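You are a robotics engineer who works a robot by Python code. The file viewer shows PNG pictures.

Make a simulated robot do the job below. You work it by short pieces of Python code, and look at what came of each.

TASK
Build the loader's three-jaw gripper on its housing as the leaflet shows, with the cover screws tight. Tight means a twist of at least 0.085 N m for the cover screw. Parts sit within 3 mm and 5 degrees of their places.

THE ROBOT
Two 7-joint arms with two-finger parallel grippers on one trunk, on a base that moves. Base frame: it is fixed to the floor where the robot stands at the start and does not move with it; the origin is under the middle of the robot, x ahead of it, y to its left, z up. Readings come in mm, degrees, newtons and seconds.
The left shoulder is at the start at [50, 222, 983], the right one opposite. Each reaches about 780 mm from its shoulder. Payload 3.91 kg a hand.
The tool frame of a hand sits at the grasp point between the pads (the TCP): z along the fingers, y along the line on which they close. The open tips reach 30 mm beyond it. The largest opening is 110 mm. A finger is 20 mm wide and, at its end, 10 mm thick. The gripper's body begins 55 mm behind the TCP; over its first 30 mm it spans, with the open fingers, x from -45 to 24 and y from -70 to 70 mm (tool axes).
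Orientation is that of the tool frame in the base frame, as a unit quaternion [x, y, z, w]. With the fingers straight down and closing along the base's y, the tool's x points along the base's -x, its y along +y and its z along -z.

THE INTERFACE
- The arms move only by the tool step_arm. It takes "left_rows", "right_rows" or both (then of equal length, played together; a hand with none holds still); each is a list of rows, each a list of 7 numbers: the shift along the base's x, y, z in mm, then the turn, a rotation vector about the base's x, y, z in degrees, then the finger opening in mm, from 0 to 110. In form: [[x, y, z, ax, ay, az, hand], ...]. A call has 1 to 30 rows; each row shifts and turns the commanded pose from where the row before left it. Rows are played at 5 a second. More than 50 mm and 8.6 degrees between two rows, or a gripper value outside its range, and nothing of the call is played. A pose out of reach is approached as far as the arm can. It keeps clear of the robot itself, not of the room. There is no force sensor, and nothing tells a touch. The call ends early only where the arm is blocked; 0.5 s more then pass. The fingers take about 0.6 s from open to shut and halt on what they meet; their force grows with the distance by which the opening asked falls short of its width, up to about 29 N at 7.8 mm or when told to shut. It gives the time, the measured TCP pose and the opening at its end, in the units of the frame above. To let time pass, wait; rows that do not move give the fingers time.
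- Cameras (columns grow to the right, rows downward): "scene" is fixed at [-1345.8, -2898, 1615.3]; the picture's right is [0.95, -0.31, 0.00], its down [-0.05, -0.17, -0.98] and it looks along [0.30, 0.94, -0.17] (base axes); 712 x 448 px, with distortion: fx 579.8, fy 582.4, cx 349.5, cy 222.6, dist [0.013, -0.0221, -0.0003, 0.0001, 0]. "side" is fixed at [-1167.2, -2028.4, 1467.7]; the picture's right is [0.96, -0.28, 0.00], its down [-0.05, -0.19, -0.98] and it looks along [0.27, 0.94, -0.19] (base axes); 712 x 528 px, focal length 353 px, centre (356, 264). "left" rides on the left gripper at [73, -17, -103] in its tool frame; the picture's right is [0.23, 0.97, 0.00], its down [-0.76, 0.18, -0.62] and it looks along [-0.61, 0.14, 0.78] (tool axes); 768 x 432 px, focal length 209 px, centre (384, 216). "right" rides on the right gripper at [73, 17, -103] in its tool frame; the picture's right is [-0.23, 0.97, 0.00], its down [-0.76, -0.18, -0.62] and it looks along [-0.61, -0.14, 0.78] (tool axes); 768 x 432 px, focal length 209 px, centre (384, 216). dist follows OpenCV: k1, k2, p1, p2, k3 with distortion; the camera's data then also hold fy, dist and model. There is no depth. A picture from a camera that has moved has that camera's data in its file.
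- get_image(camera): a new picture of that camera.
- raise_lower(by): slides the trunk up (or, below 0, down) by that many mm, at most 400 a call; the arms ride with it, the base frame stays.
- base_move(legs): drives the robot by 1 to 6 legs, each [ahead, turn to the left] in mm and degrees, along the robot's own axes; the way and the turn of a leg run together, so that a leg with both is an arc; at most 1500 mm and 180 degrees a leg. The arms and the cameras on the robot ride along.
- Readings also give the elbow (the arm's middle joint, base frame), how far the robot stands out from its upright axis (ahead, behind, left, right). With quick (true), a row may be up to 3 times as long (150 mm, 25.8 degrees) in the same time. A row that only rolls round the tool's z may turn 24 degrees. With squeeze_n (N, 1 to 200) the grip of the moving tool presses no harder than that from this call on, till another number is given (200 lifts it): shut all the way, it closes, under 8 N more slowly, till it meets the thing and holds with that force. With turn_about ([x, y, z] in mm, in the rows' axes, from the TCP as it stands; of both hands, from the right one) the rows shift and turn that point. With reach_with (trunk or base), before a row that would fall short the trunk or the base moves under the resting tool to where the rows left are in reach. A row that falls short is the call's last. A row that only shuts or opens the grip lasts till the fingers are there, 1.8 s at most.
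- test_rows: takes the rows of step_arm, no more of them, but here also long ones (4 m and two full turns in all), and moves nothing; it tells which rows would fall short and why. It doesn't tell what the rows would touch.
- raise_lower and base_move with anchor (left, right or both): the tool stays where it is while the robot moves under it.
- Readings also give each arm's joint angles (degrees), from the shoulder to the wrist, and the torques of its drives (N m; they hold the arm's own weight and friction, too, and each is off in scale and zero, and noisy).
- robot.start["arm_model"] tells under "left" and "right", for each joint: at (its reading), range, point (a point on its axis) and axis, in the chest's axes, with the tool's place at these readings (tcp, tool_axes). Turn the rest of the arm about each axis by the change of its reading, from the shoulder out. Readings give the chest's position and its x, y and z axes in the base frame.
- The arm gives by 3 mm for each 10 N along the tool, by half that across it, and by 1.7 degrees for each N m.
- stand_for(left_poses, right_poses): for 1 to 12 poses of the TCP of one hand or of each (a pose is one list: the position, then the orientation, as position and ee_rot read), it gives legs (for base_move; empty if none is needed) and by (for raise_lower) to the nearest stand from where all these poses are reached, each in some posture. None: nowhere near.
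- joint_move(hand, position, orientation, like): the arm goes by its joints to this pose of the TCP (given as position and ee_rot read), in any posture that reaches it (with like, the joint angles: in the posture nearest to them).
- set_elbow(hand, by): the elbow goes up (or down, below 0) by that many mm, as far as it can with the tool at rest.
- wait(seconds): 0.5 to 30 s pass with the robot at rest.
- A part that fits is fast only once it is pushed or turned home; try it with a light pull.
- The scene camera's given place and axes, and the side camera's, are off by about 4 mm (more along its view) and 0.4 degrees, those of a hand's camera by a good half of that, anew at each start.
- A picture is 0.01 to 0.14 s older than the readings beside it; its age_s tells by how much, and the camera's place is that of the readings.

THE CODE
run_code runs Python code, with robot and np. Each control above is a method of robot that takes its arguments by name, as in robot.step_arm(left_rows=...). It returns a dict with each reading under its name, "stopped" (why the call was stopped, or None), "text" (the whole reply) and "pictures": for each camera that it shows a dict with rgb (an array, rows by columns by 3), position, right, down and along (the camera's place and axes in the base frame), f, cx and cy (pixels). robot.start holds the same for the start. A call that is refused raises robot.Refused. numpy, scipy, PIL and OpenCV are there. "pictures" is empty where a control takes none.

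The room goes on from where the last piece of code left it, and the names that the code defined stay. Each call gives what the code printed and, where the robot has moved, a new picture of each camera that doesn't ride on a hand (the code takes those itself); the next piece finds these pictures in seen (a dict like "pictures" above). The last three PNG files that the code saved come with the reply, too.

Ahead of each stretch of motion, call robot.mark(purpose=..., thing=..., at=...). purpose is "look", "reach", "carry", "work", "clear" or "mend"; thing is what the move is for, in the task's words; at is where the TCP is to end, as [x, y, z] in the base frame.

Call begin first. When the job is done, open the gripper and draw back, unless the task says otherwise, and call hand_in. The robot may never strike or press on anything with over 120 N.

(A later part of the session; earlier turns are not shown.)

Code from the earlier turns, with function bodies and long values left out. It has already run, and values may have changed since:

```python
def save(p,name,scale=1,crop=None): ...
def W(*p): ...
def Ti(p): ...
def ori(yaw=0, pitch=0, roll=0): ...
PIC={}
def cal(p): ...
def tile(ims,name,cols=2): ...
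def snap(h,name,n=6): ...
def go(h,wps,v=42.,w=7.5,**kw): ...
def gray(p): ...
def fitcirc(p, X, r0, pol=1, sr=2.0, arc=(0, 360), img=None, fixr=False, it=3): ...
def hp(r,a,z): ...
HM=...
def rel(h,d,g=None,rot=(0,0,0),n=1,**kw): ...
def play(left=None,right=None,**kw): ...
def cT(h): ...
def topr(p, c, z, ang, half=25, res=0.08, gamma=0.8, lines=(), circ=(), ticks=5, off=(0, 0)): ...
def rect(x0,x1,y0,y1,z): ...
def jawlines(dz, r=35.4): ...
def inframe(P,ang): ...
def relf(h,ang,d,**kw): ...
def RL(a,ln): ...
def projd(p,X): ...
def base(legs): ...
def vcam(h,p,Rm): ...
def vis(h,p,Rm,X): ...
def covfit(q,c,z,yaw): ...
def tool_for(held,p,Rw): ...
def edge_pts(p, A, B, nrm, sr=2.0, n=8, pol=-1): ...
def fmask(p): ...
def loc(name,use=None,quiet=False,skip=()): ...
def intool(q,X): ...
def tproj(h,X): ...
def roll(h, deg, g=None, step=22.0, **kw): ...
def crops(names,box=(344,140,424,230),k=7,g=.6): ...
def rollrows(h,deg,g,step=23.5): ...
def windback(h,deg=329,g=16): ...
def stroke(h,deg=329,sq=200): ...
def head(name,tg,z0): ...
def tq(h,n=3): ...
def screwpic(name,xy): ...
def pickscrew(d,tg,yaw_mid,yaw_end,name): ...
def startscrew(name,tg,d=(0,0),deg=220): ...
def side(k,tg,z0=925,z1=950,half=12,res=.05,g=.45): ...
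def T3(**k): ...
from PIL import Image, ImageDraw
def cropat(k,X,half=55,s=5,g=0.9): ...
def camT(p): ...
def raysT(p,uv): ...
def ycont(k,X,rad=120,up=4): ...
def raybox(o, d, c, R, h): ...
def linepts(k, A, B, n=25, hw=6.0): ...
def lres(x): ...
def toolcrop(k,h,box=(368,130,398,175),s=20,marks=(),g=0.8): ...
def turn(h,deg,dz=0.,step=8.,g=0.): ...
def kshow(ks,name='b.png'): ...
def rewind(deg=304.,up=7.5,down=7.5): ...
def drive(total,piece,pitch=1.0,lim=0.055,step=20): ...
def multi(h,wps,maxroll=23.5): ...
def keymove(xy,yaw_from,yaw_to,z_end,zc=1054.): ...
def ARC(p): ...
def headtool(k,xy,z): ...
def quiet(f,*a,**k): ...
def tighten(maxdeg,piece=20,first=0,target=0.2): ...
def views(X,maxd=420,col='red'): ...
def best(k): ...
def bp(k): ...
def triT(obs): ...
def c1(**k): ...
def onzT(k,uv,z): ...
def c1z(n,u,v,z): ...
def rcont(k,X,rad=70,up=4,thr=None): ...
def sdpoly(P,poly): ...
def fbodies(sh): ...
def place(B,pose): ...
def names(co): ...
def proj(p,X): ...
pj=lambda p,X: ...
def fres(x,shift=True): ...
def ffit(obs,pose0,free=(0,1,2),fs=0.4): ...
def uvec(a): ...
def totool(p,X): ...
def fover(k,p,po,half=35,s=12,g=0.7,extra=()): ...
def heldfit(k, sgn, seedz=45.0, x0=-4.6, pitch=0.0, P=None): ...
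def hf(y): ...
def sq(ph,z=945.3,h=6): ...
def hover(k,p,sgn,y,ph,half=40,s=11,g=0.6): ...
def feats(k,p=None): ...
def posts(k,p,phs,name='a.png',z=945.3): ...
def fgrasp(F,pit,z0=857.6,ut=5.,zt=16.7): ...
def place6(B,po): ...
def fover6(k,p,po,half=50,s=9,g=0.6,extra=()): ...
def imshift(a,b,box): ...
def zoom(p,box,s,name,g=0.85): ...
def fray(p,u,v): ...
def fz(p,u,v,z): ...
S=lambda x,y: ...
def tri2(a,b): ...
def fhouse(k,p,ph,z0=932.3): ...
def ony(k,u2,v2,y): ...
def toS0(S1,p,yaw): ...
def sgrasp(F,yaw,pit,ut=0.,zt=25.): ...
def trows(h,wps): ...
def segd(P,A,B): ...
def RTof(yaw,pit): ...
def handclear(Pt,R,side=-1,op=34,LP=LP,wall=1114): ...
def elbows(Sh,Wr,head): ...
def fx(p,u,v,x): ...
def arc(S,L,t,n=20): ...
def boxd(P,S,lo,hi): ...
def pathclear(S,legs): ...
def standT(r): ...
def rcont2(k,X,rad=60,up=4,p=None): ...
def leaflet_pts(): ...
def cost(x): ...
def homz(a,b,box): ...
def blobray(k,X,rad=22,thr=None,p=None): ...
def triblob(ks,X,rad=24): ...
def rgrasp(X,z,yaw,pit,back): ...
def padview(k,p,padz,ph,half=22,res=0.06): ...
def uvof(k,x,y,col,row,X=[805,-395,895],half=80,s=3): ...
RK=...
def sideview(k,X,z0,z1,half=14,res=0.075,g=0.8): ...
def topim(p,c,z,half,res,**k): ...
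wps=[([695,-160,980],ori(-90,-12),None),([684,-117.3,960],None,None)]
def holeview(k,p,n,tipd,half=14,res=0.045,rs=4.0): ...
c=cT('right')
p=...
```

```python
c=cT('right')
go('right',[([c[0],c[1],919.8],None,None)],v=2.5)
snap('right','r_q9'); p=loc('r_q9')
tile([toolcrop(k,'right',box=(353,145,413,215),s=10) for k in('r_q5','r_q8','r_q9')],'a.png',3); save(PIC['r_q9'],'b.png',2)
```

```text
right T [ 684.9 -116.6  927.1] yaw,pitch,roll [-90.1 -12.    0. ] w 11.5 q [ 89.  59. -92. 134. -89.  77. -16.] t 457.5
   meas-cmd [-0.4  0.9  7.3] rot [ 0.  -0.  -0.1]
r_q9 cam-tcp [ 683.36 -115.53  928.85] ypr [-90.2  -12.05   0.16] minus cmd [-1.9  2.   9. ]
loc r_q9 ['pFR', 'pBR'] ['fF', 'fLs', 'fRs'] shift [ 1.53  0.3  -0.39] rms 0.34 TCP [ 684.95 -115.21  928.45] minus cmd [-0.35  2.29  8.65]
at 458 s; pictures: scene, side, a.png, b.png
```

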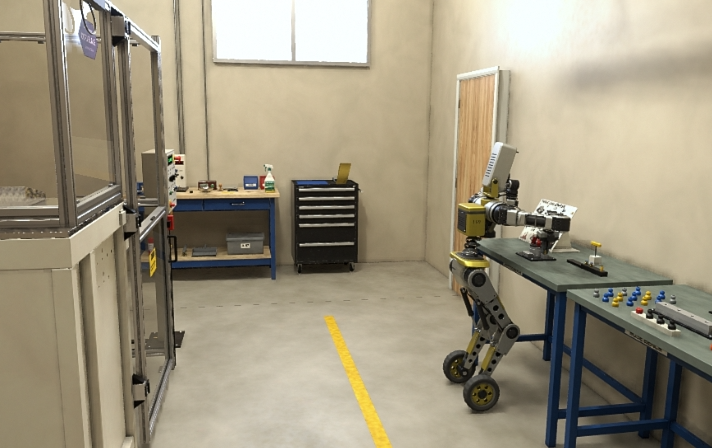

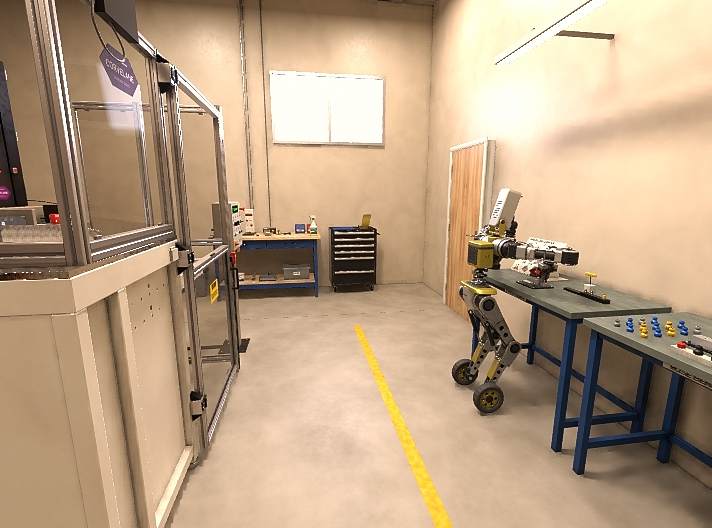

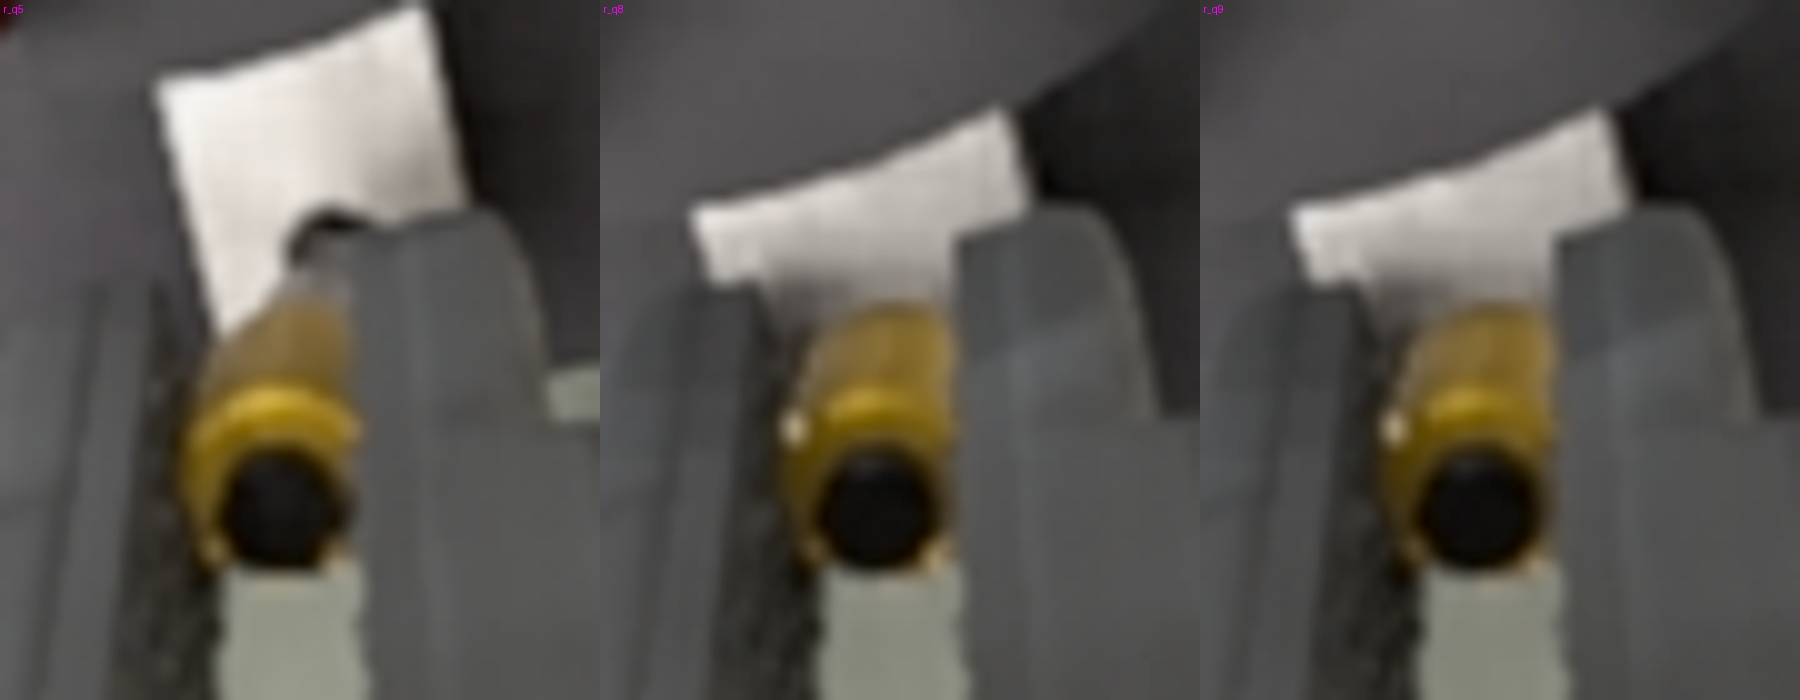

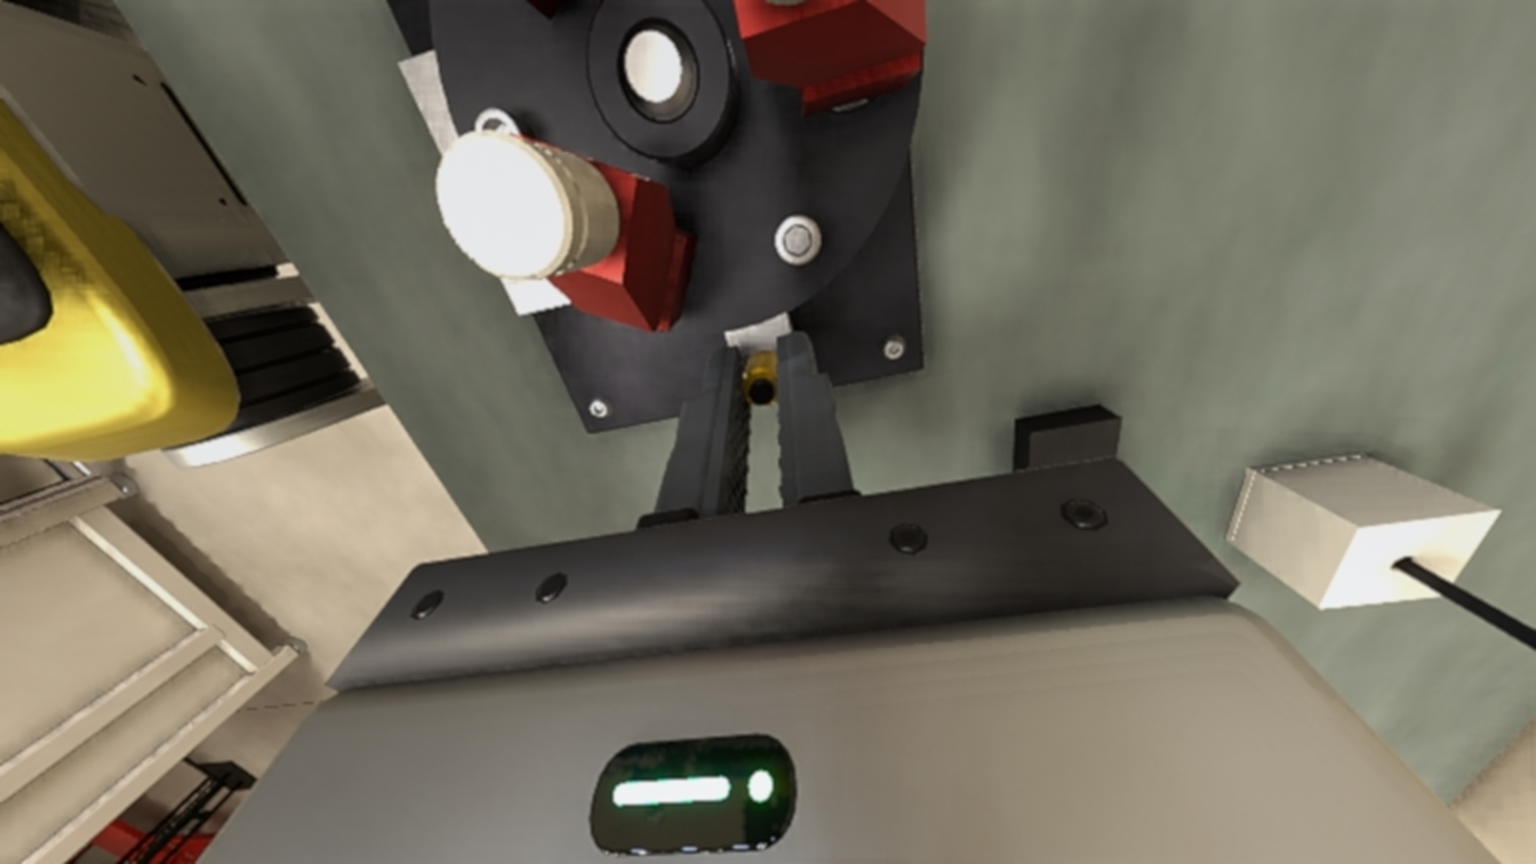

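```python
c=cT('right')
robot.mark(purpose='work',thing='light pull on the sensor',at=list(W(c[0],c[1],929.5)))
go('right',[([c[0],c[1],929.6],None,None)],v=5)
snap('right','r_q10'); p=loc('r_q10')
tile([toolcrop(k,'right',box=(353,145,413,215),s=10) for k in('r_q8','r_q9','r_q10')],'a.png',3)
```

```text
right T [ 685.  -116.6  927.1] yaw,pitch,roll [-90.2 -11.9  -0.1] w 11.5 q [ 90.  59. -92. 134. -88.  77. -16.] t 458.3
   meas-cmd [-0.3  0.9 -2.5] rot [-0.1  0.1 -0.2]
r_q10 cam-tcp [ 682.9  -114.69  928.69] ypr [-90.12 -12.09  -0.08] minus cmd [-2.4  2.8 -0.9]
loc r_q10 ['pFR', 'pBR'] ['fF', 'fLs', 'fRs'] shift [ 2.26 -0.52 -0.26] rms 0.29 TCP [ 685.18 -115.22  928.42] minus cmd [-0.12  2.28 -1.18]
at 458 s; pictures: scene, side, a.png
```

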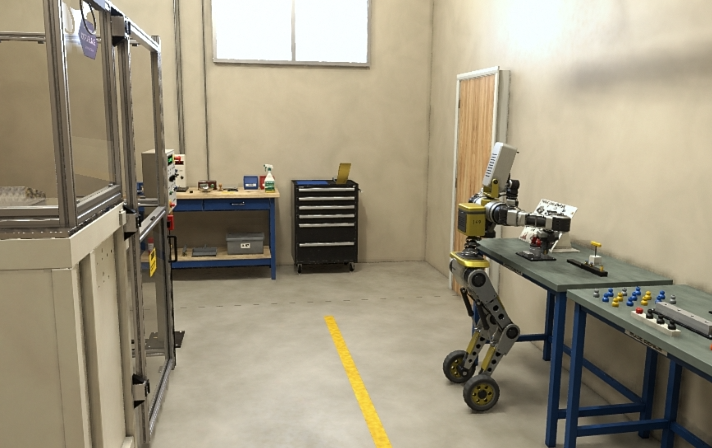

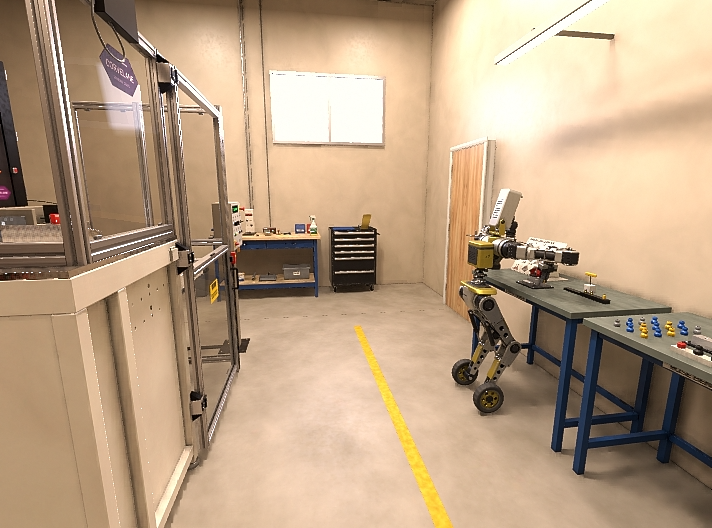

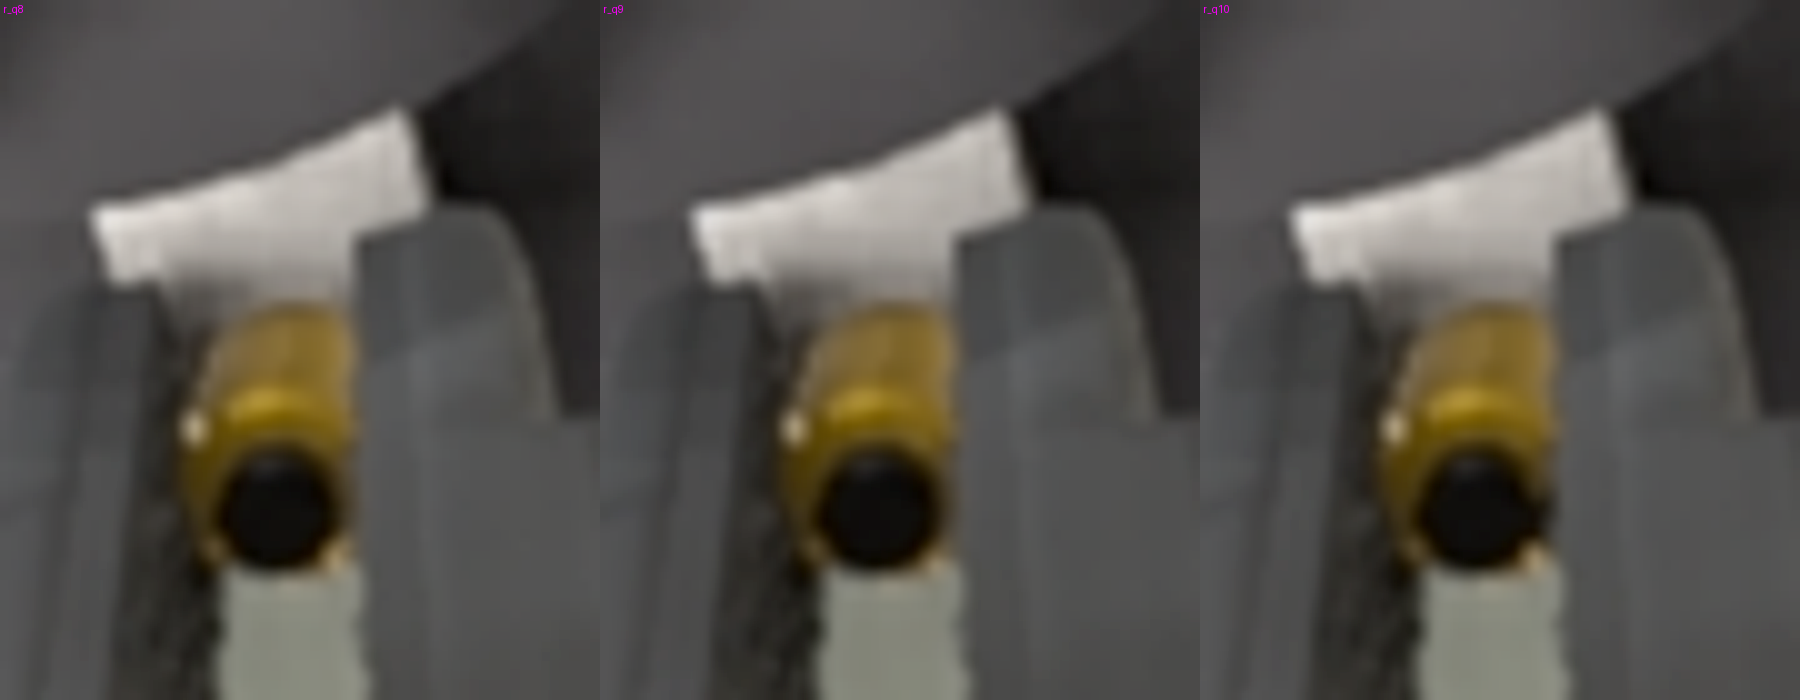

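```python
c=cT('right'); yaw=-90
G=rgrasp(RK['S2']+[0.8,0,0],896,yaw,12,22); print(G)
wps=[([c[0],c[1]-1,975],None,26),([785,-425,990],ori(yaw,12),28),(G+[0,-1.5,42],None,28)]
t=trows('right',wps+[(G,None,28)]); print(t)
if 'every row' in t:
    robot.mark(purpose='clear',thing='sensor',at=list(W(c[0],c[1],975)))
    play(right=[[0,0,0,0,0,0,24]])
    snap('right','r_q11'); loc('r_q11')
    go('right',wps[:1],v=20)
    snap('right','r_q12'); p=loc('r_q12')
    robot.mark(purpose='reach',thing='second sensor',at=list(W(*G)))
    go('right',wps[1:])
    snap('right','r_q13'); save(PIC['r_q13'],'b.png',2)
    tile([cropat('r_q12',HM['sR'][0],35,9),cropat('r_q13',RK['S2'],35,9)],'a.png',2)
```

```text
[ 803.4  -460.53  917.52]
every row is in reach
right T [ 684.9 -115.9  931.2] yaw,pitch,roll [-90.2 -11.9  -0.1] w 23.6 q [ 90.  59. -92. 134. -88.  77. -16.] t 458.9
   meas-cmd [-0.4  1.6  1.6] rot [-0.1  0.1 -0.2]
r_q11 cam-tcp [ 684.4  -115.69  930.81] ypr [-90.14 -12.01   0.09] minus cmd [-0.9  1.8  1.2]
loc r_q11 ['pFR', 'pBR'] ['fF', 'fLs', 'fRs'] shift [ 1.85  0.22 -0.08] rms 0.37 TCP [ 686.27 -115.45  930.71] minus cmd [0.97 2.05 1.11]
right T [ 685.9 -117.   976.5] yaw,pitch,roll [-90.2 -12.    0.1] w 25.3 q [ 95.  59. -86. 133. -80.  82. -16.] t 460.1
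   meas-cmd [0.6 1.5 1.5] rot [-0.  -0.1 -0.2]
r_q12 cam-tcp [ 683.6  -116.62  976.5 ] ypr [-90.22 -12.03   0.06] minus cmd [-1.7  1.9  1.5]
loc r_q12 ['fR', 'fL', 'pFR', 'pBR'] ['fF', 'fLs', 'fRs', 'sRb', 'sRf'] shift [ 2.54 -0.09 -0.27] rms 0.28 TCP [ 686.21 -116.71  976.21] minus cmd [0.91 1.79 1.21]
right T [ 801.9 -460.9  959.8] yaw,pitch,roll [-90.1  12.    0.1] w 27.7 q [  95.   74.  -92.   87. -101.   95.  -79.] t 462.9
   meas-cmd [-1.5  1.2  0.3] rot [-0.  -0.1 -0.1]
r_q13 cam-tcp [ 801.07 -459.42  960.5 ] ypr [-90.19  12.02   0.02] minus cmd [-2.3  2.6  1. ]
at 463 s; pictures: scene, side, b.png, a.png
```

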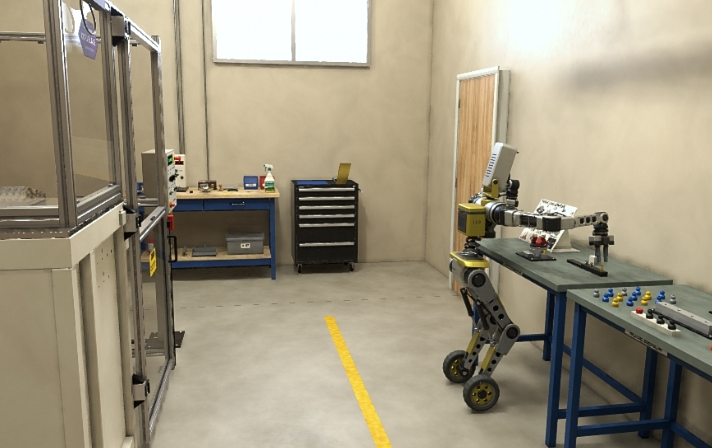

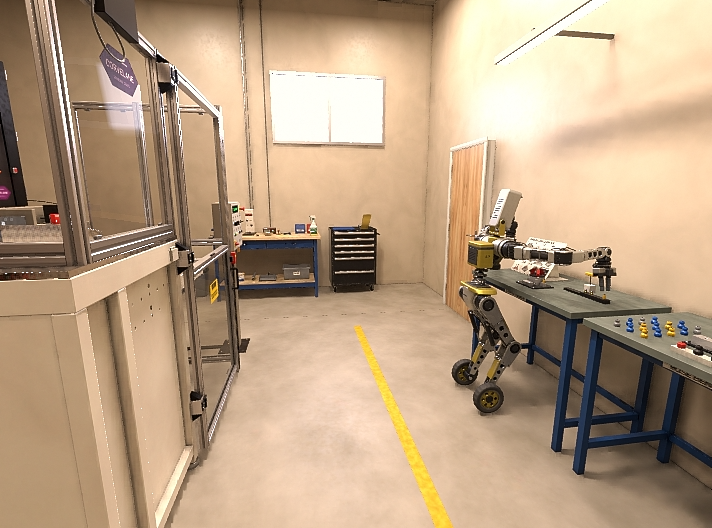

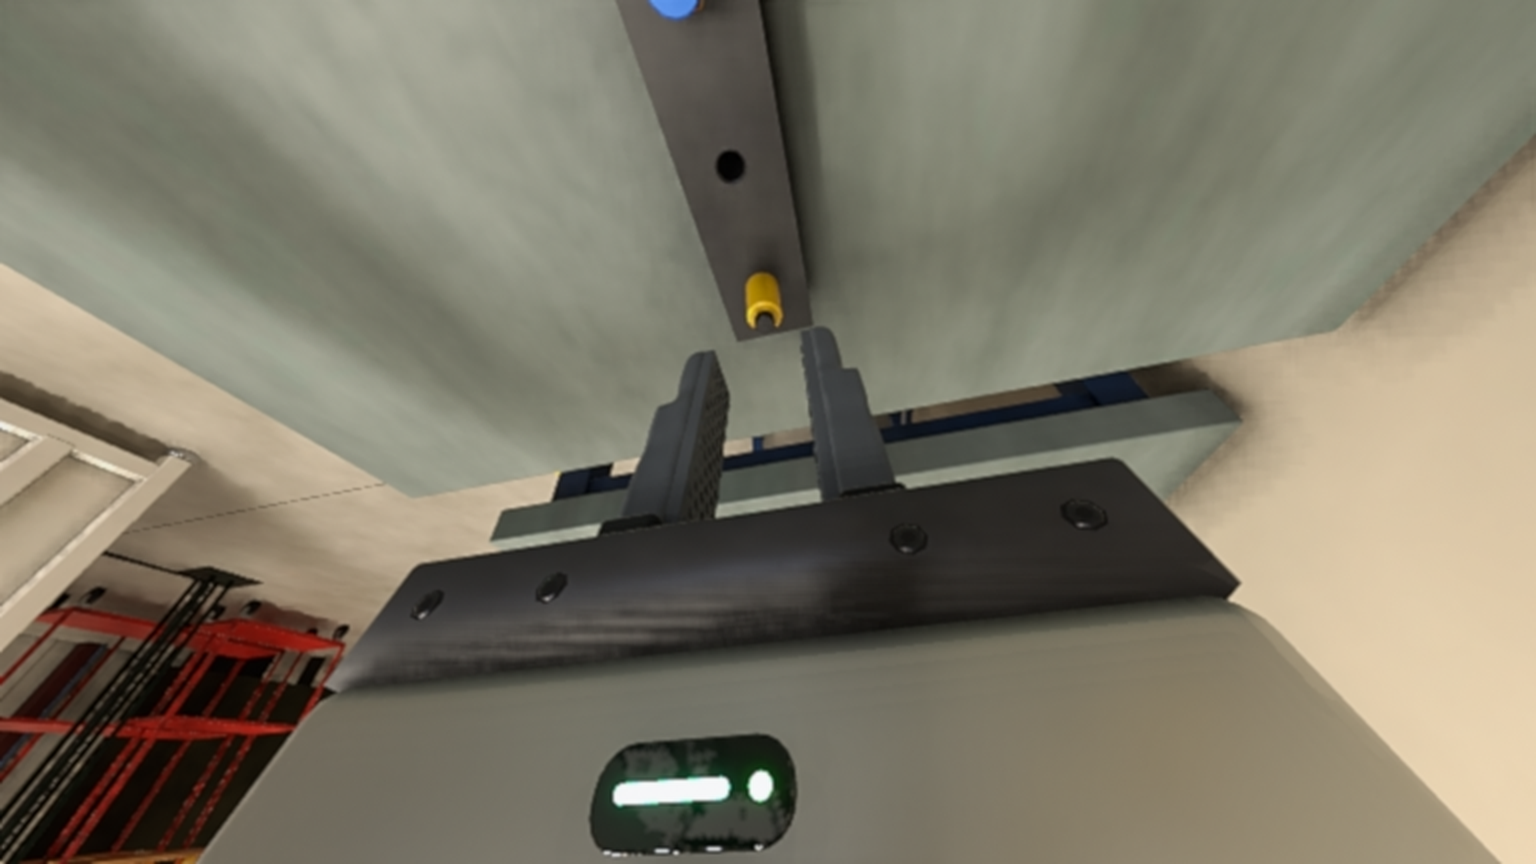

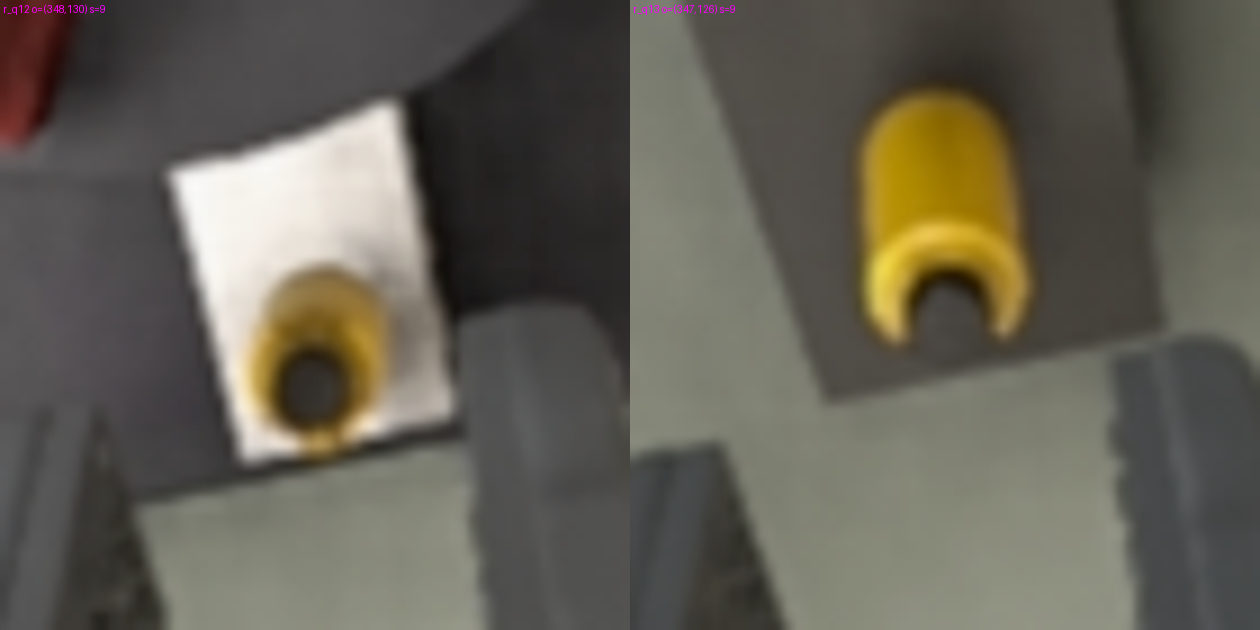

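```python
p=cal('r_q13'); t=Ti(p['Pt'])
f=fitcirc(p,np.array([803,-419.5,883.5]),4.4,pol=1,sr=2.5); print(f,t)
tile([topim(p,RK['S2'][:2],z,16,.05) for z in(883.5,905)],'a.png',2)
```

```text
(array([ 802.53, -419.84,  883.5 ]), np.float64(4.7198375761326545), 0.7916666666666666, 44.18046370563103) [ 801.07 -459.42  960.5 ]
at 463 s; pictures: a.png
```

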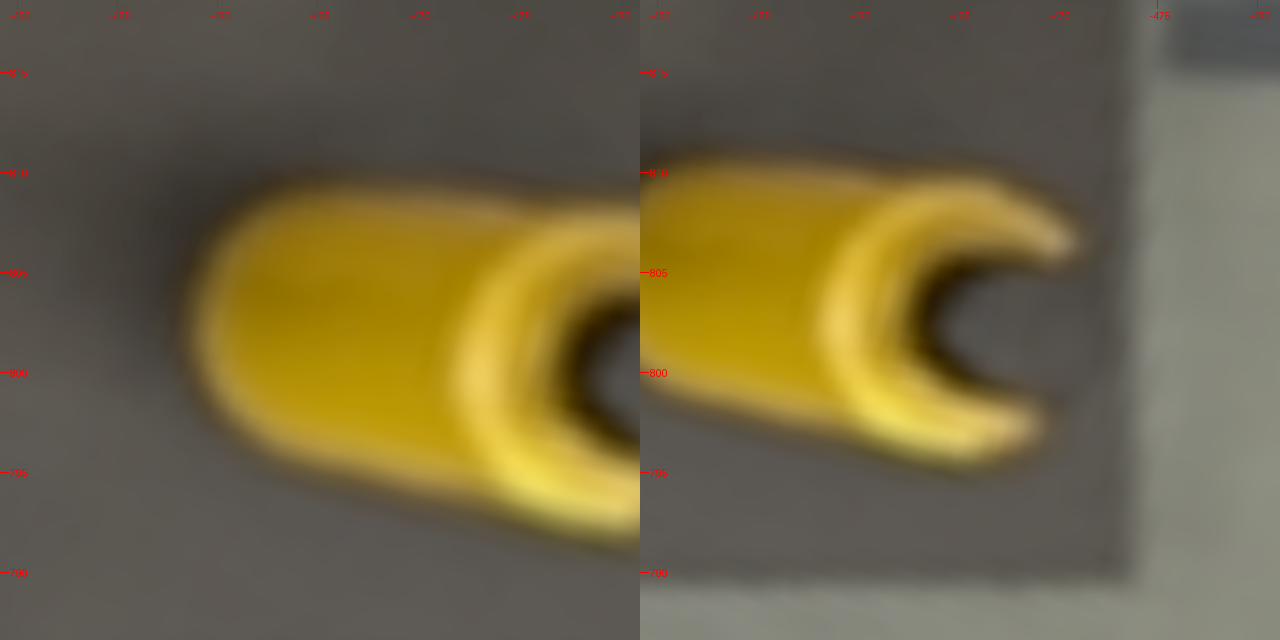

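```python
c=cT('right'); G=np.array([c[0]+0.8,c[1]-0.7,917.0])
go('right',[(G+[0,0,24],None,26),(G,None,24)],v=14)
snap('right','r_q14'); p=cal('r_q14'); print(Ti(p['Pt']))
tile([topim(p,RK['S2'][:2],z,16,.05) for z in(883.5,905)],'a.png',2)
```

```text
right T [ 803.3 -460.5  918.1] yaw,pitch,roll [-90.1  12.   -0. ] w 24.7 q [  90.   74.  -93.   86. -102.   89.  -78.] t 464.5
   meas-cmd [-0.9  2.2  1.1] rot [-0.   0.  -0.1]
r_q14 cam-tcp [ 801.65 -460.54  917.57] ypr [-90.23  11.98  -0.1 ] minus cmd [-2.5  2.2  0.6]
[ 801.65 -460.54  917.57]
at 465 s; pictures: scene, side, a.png
```

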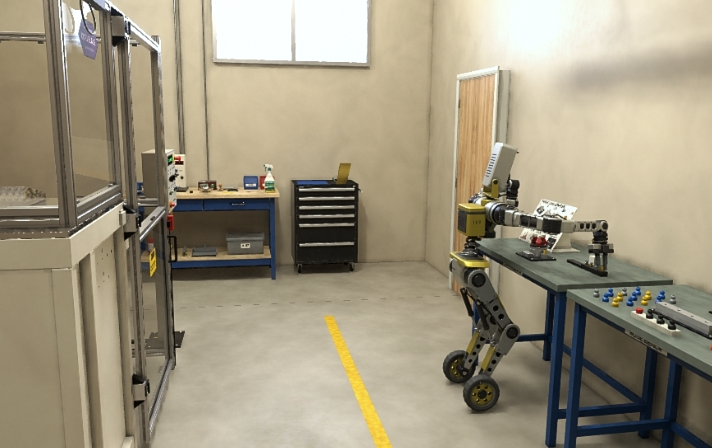

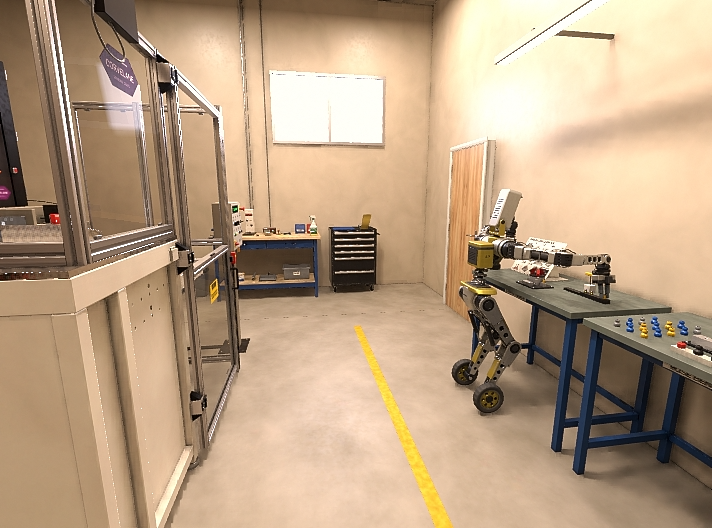

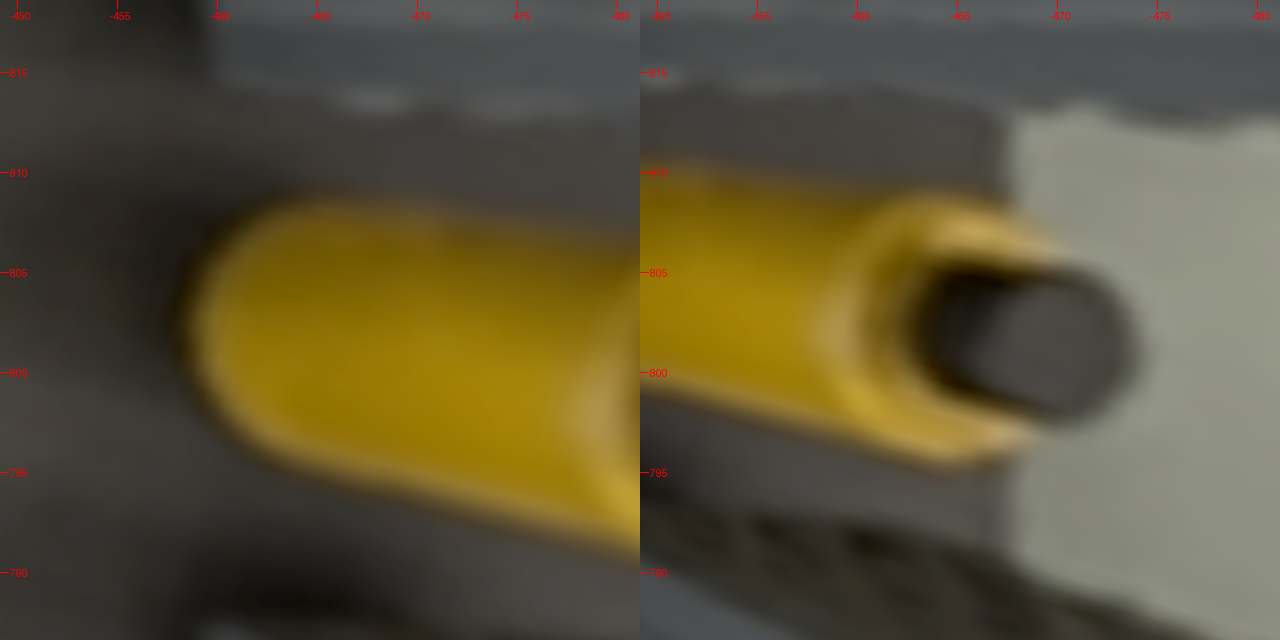

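```python
play(right=[[0]*6+[0]],squeeze_n=10)
play(right=[[0]*6+[0]],squeeze_n=200)
snap('right','r_q15')
c=cT('right')
robot.mark(purpose='carry',thing='sensor to the left side block',at=list(W(684.7,36,960)))
go('right',[(c+[0,0,24],None,None),(c+[0,0,50],None,None)],v=14)
snap('right','r_q16'); p=cal('r_q16'); t=Ti(p['Pt'])
tile([toolcrop(k,'right',box=(353,135,413,215),s=10) for k in('r_q14','r_q15','r_q16')],'a.png',3)
u=np.array(uvec(-90))[:2]
f=fitcirc(p,np.array([802.5,-465,883.5]),4.4,pol=1,sr=2.5); d=(f[0]-t)[:2]; print(f,'along',-d@u,'lat',d@[-u[1],u[0]])
print(trows('right',[([735,-170,1060],None,None),([686,25,1060],None,None),([684,35,1020],None,None),([684,35,918],None,None)]))
```

```text
right T [ 803.4 -460.5  918.2] yaw,pitch,roll [-90.1  12.    0.1] w 12.1 q [  90.   74.  -93.   86. -102.   89.  -78.] t 465.8
   meas-cmd [-0.8  2.2  1.2] rot [ 0.  -0.1 -0.1]
right T [ 803.4 -460.5  918.2] yaw,pitch,roll [-90.1  12.    0.1] w 11.7 q [  90.   74.  -93.   86. -102.   89.  -78.] t 466.3
   meas-cmd [-0.8  2.2  1.2] rot [ 0.  -0.1 -0.1]
r_q15 cam-tcp [ 801.71 -460.52  917.64] ypr [-90.24  11.97  -0.06] minus cmd [-2.5  2.2  0.6]
right T [ 804.3 -461.8  967.4] yaw,pitch,roll [-90.1  11.9  -0. ] w 11.7 q [  99.   73.  -95.   86. -100.   96.  -79.] t 467.8
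   meas-cmd [0.1 1.  0.4] rot [ 0.1  0.  -0.1]
r_q16 cam-tcp [ 803.01 -459.52  969.74] ypr [-90.2   11.92   0.03] minus cmd [-1.2  3.2  2.7]
(array([ 802.47, -464.91,  883.5 ]), np.float64(4.621224991578632), 0.7916666666666666, 34.98202931708204) along -5.394803986544389 lat -0.544603930490894
every row is in reach
at 468 s; pictures: scene, side, a.png
```

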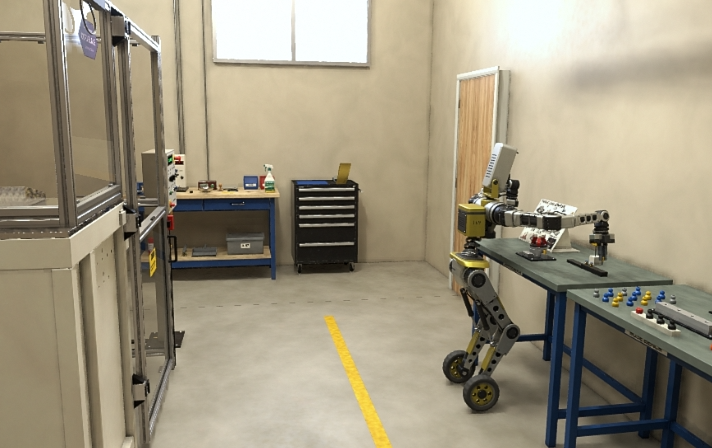

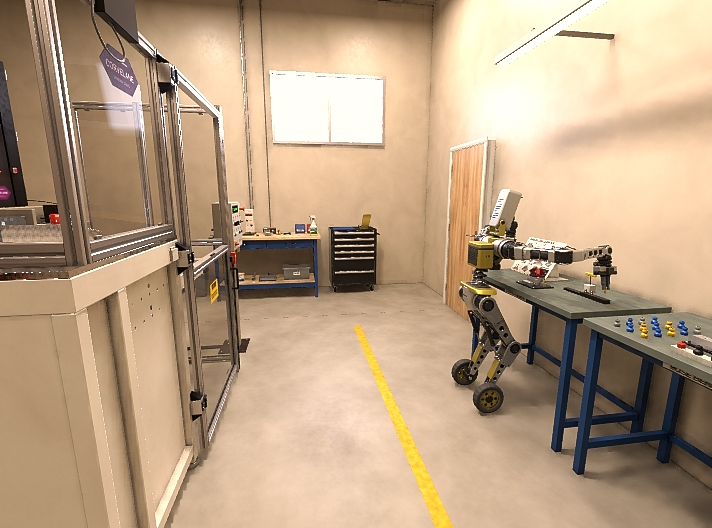

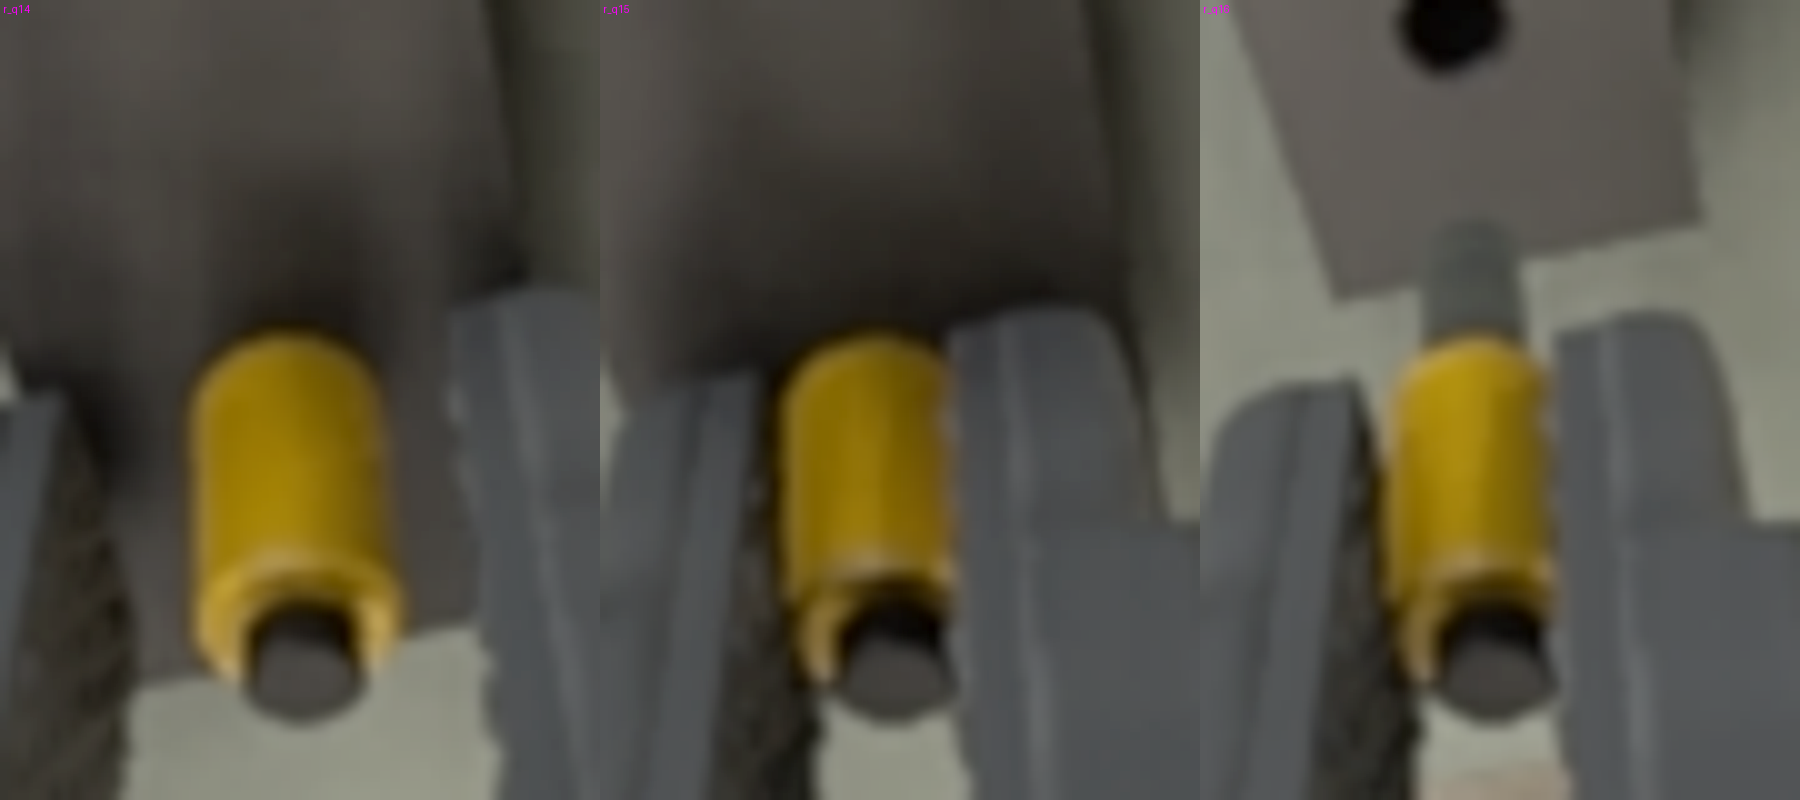

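```python
go('right',[([735,-170,1060],None,None),([687,22,1060],None,None),([685,34.7,1020],None,None),([685,34.7,957],None,None)])
snap('right','r_q17'); p=loc('r_q17'); save(PIC['r_q17'],'b.png',2)
tile(holeview('r_q17',p,'sL',50.5),'a.png',2)
```

```text
right T [683.6  36.8 958. ] yaw,pitch,roll [-90.1  12.    0.1] w 11.7 q [ 108.    8. -102.  110.  -74.   88.    8.] t 471.5
   meas-cmd [-1.4  2.1  1. ] rot [ 0.  -0.1 -0.1]
r_q17 cam-tcp [683.37  37.28 957.13] ypr [-90.26  11.9   -0.02] minus cmd [-1.6  2.6  0.1]
loc r_q17 ['fL', 'sL', 'pFL', 'pBL'] ['fF', 'fLs', 'sLb', 'sLf', 'sLo'] shift [ 1.27 -0.22 -0.33] rms 0.71 TCP [684.84  36.98 956.84] minus cmd [-0.16  2.28 -0.16]
at 471 s; pictures: scene, side, b.png, a.png
```

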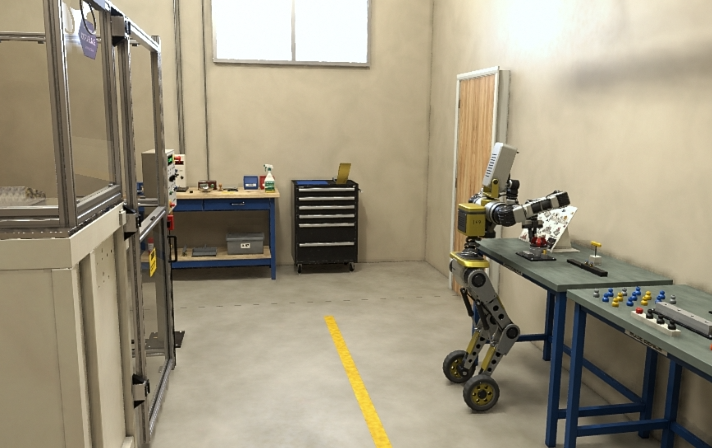

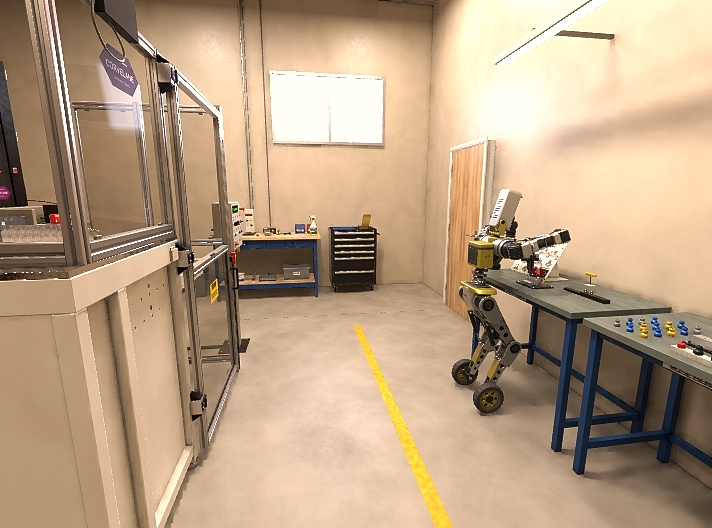

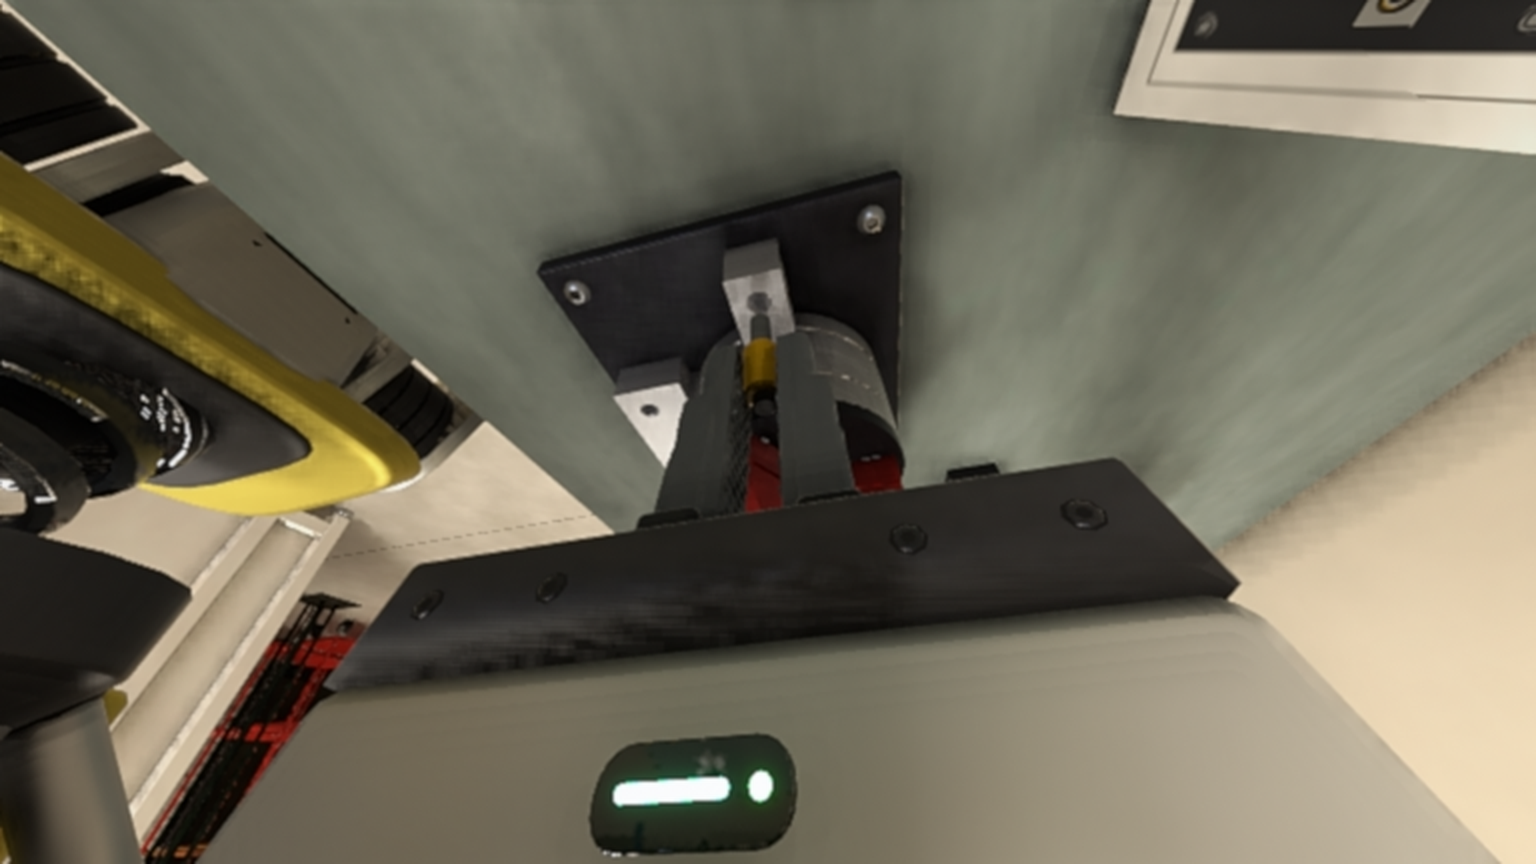

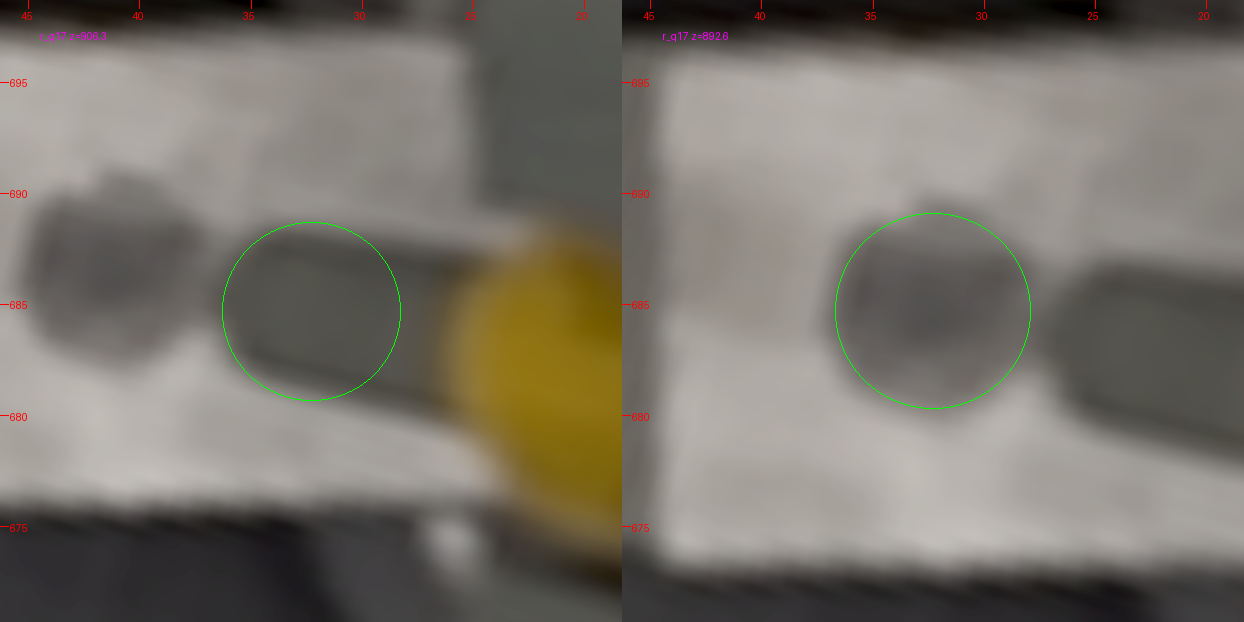

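```python
c=cT('right')
go('right',[(c+[-0.1,-0.3,-7],None,None),([c[0]-0.1,c[1]-0.3,938.5],None,None)],v=5)
snap('right','r_q18'); p=loc('r_q18')
tile(holeview('r_q18',p,'sL',34,rs=6.3),'a.png',2); print(cT('right'))
```

```text
right T [683.9  35.9 940.5] yaw,pitch,roll [-90.1  12.    0.1] w 11.7 q [ 107.    7. -104.  110.  -76.   85.    8.] t 472.8
   meas-cmd [-1.   1.5  2. ] rot [-0.  -0.1 -0.1]
r_q18 cam-tcp [684.78  36.92 940.03] ypr [-90.2   11.91   0.01] minus cmd [-0.1  2.5  1.5]
loc r_q18 ['fL', 'pBL'] ['fF', 'fLs'] shift [ 0.38  0.12 -0.64] rms 1.1 TCP [685.25  37.04 939.36] minus cmd [0.35 2.64 0.86]
[684.9  34.4 938.5]
at 473 s; pictures: scene, side, a.png
```

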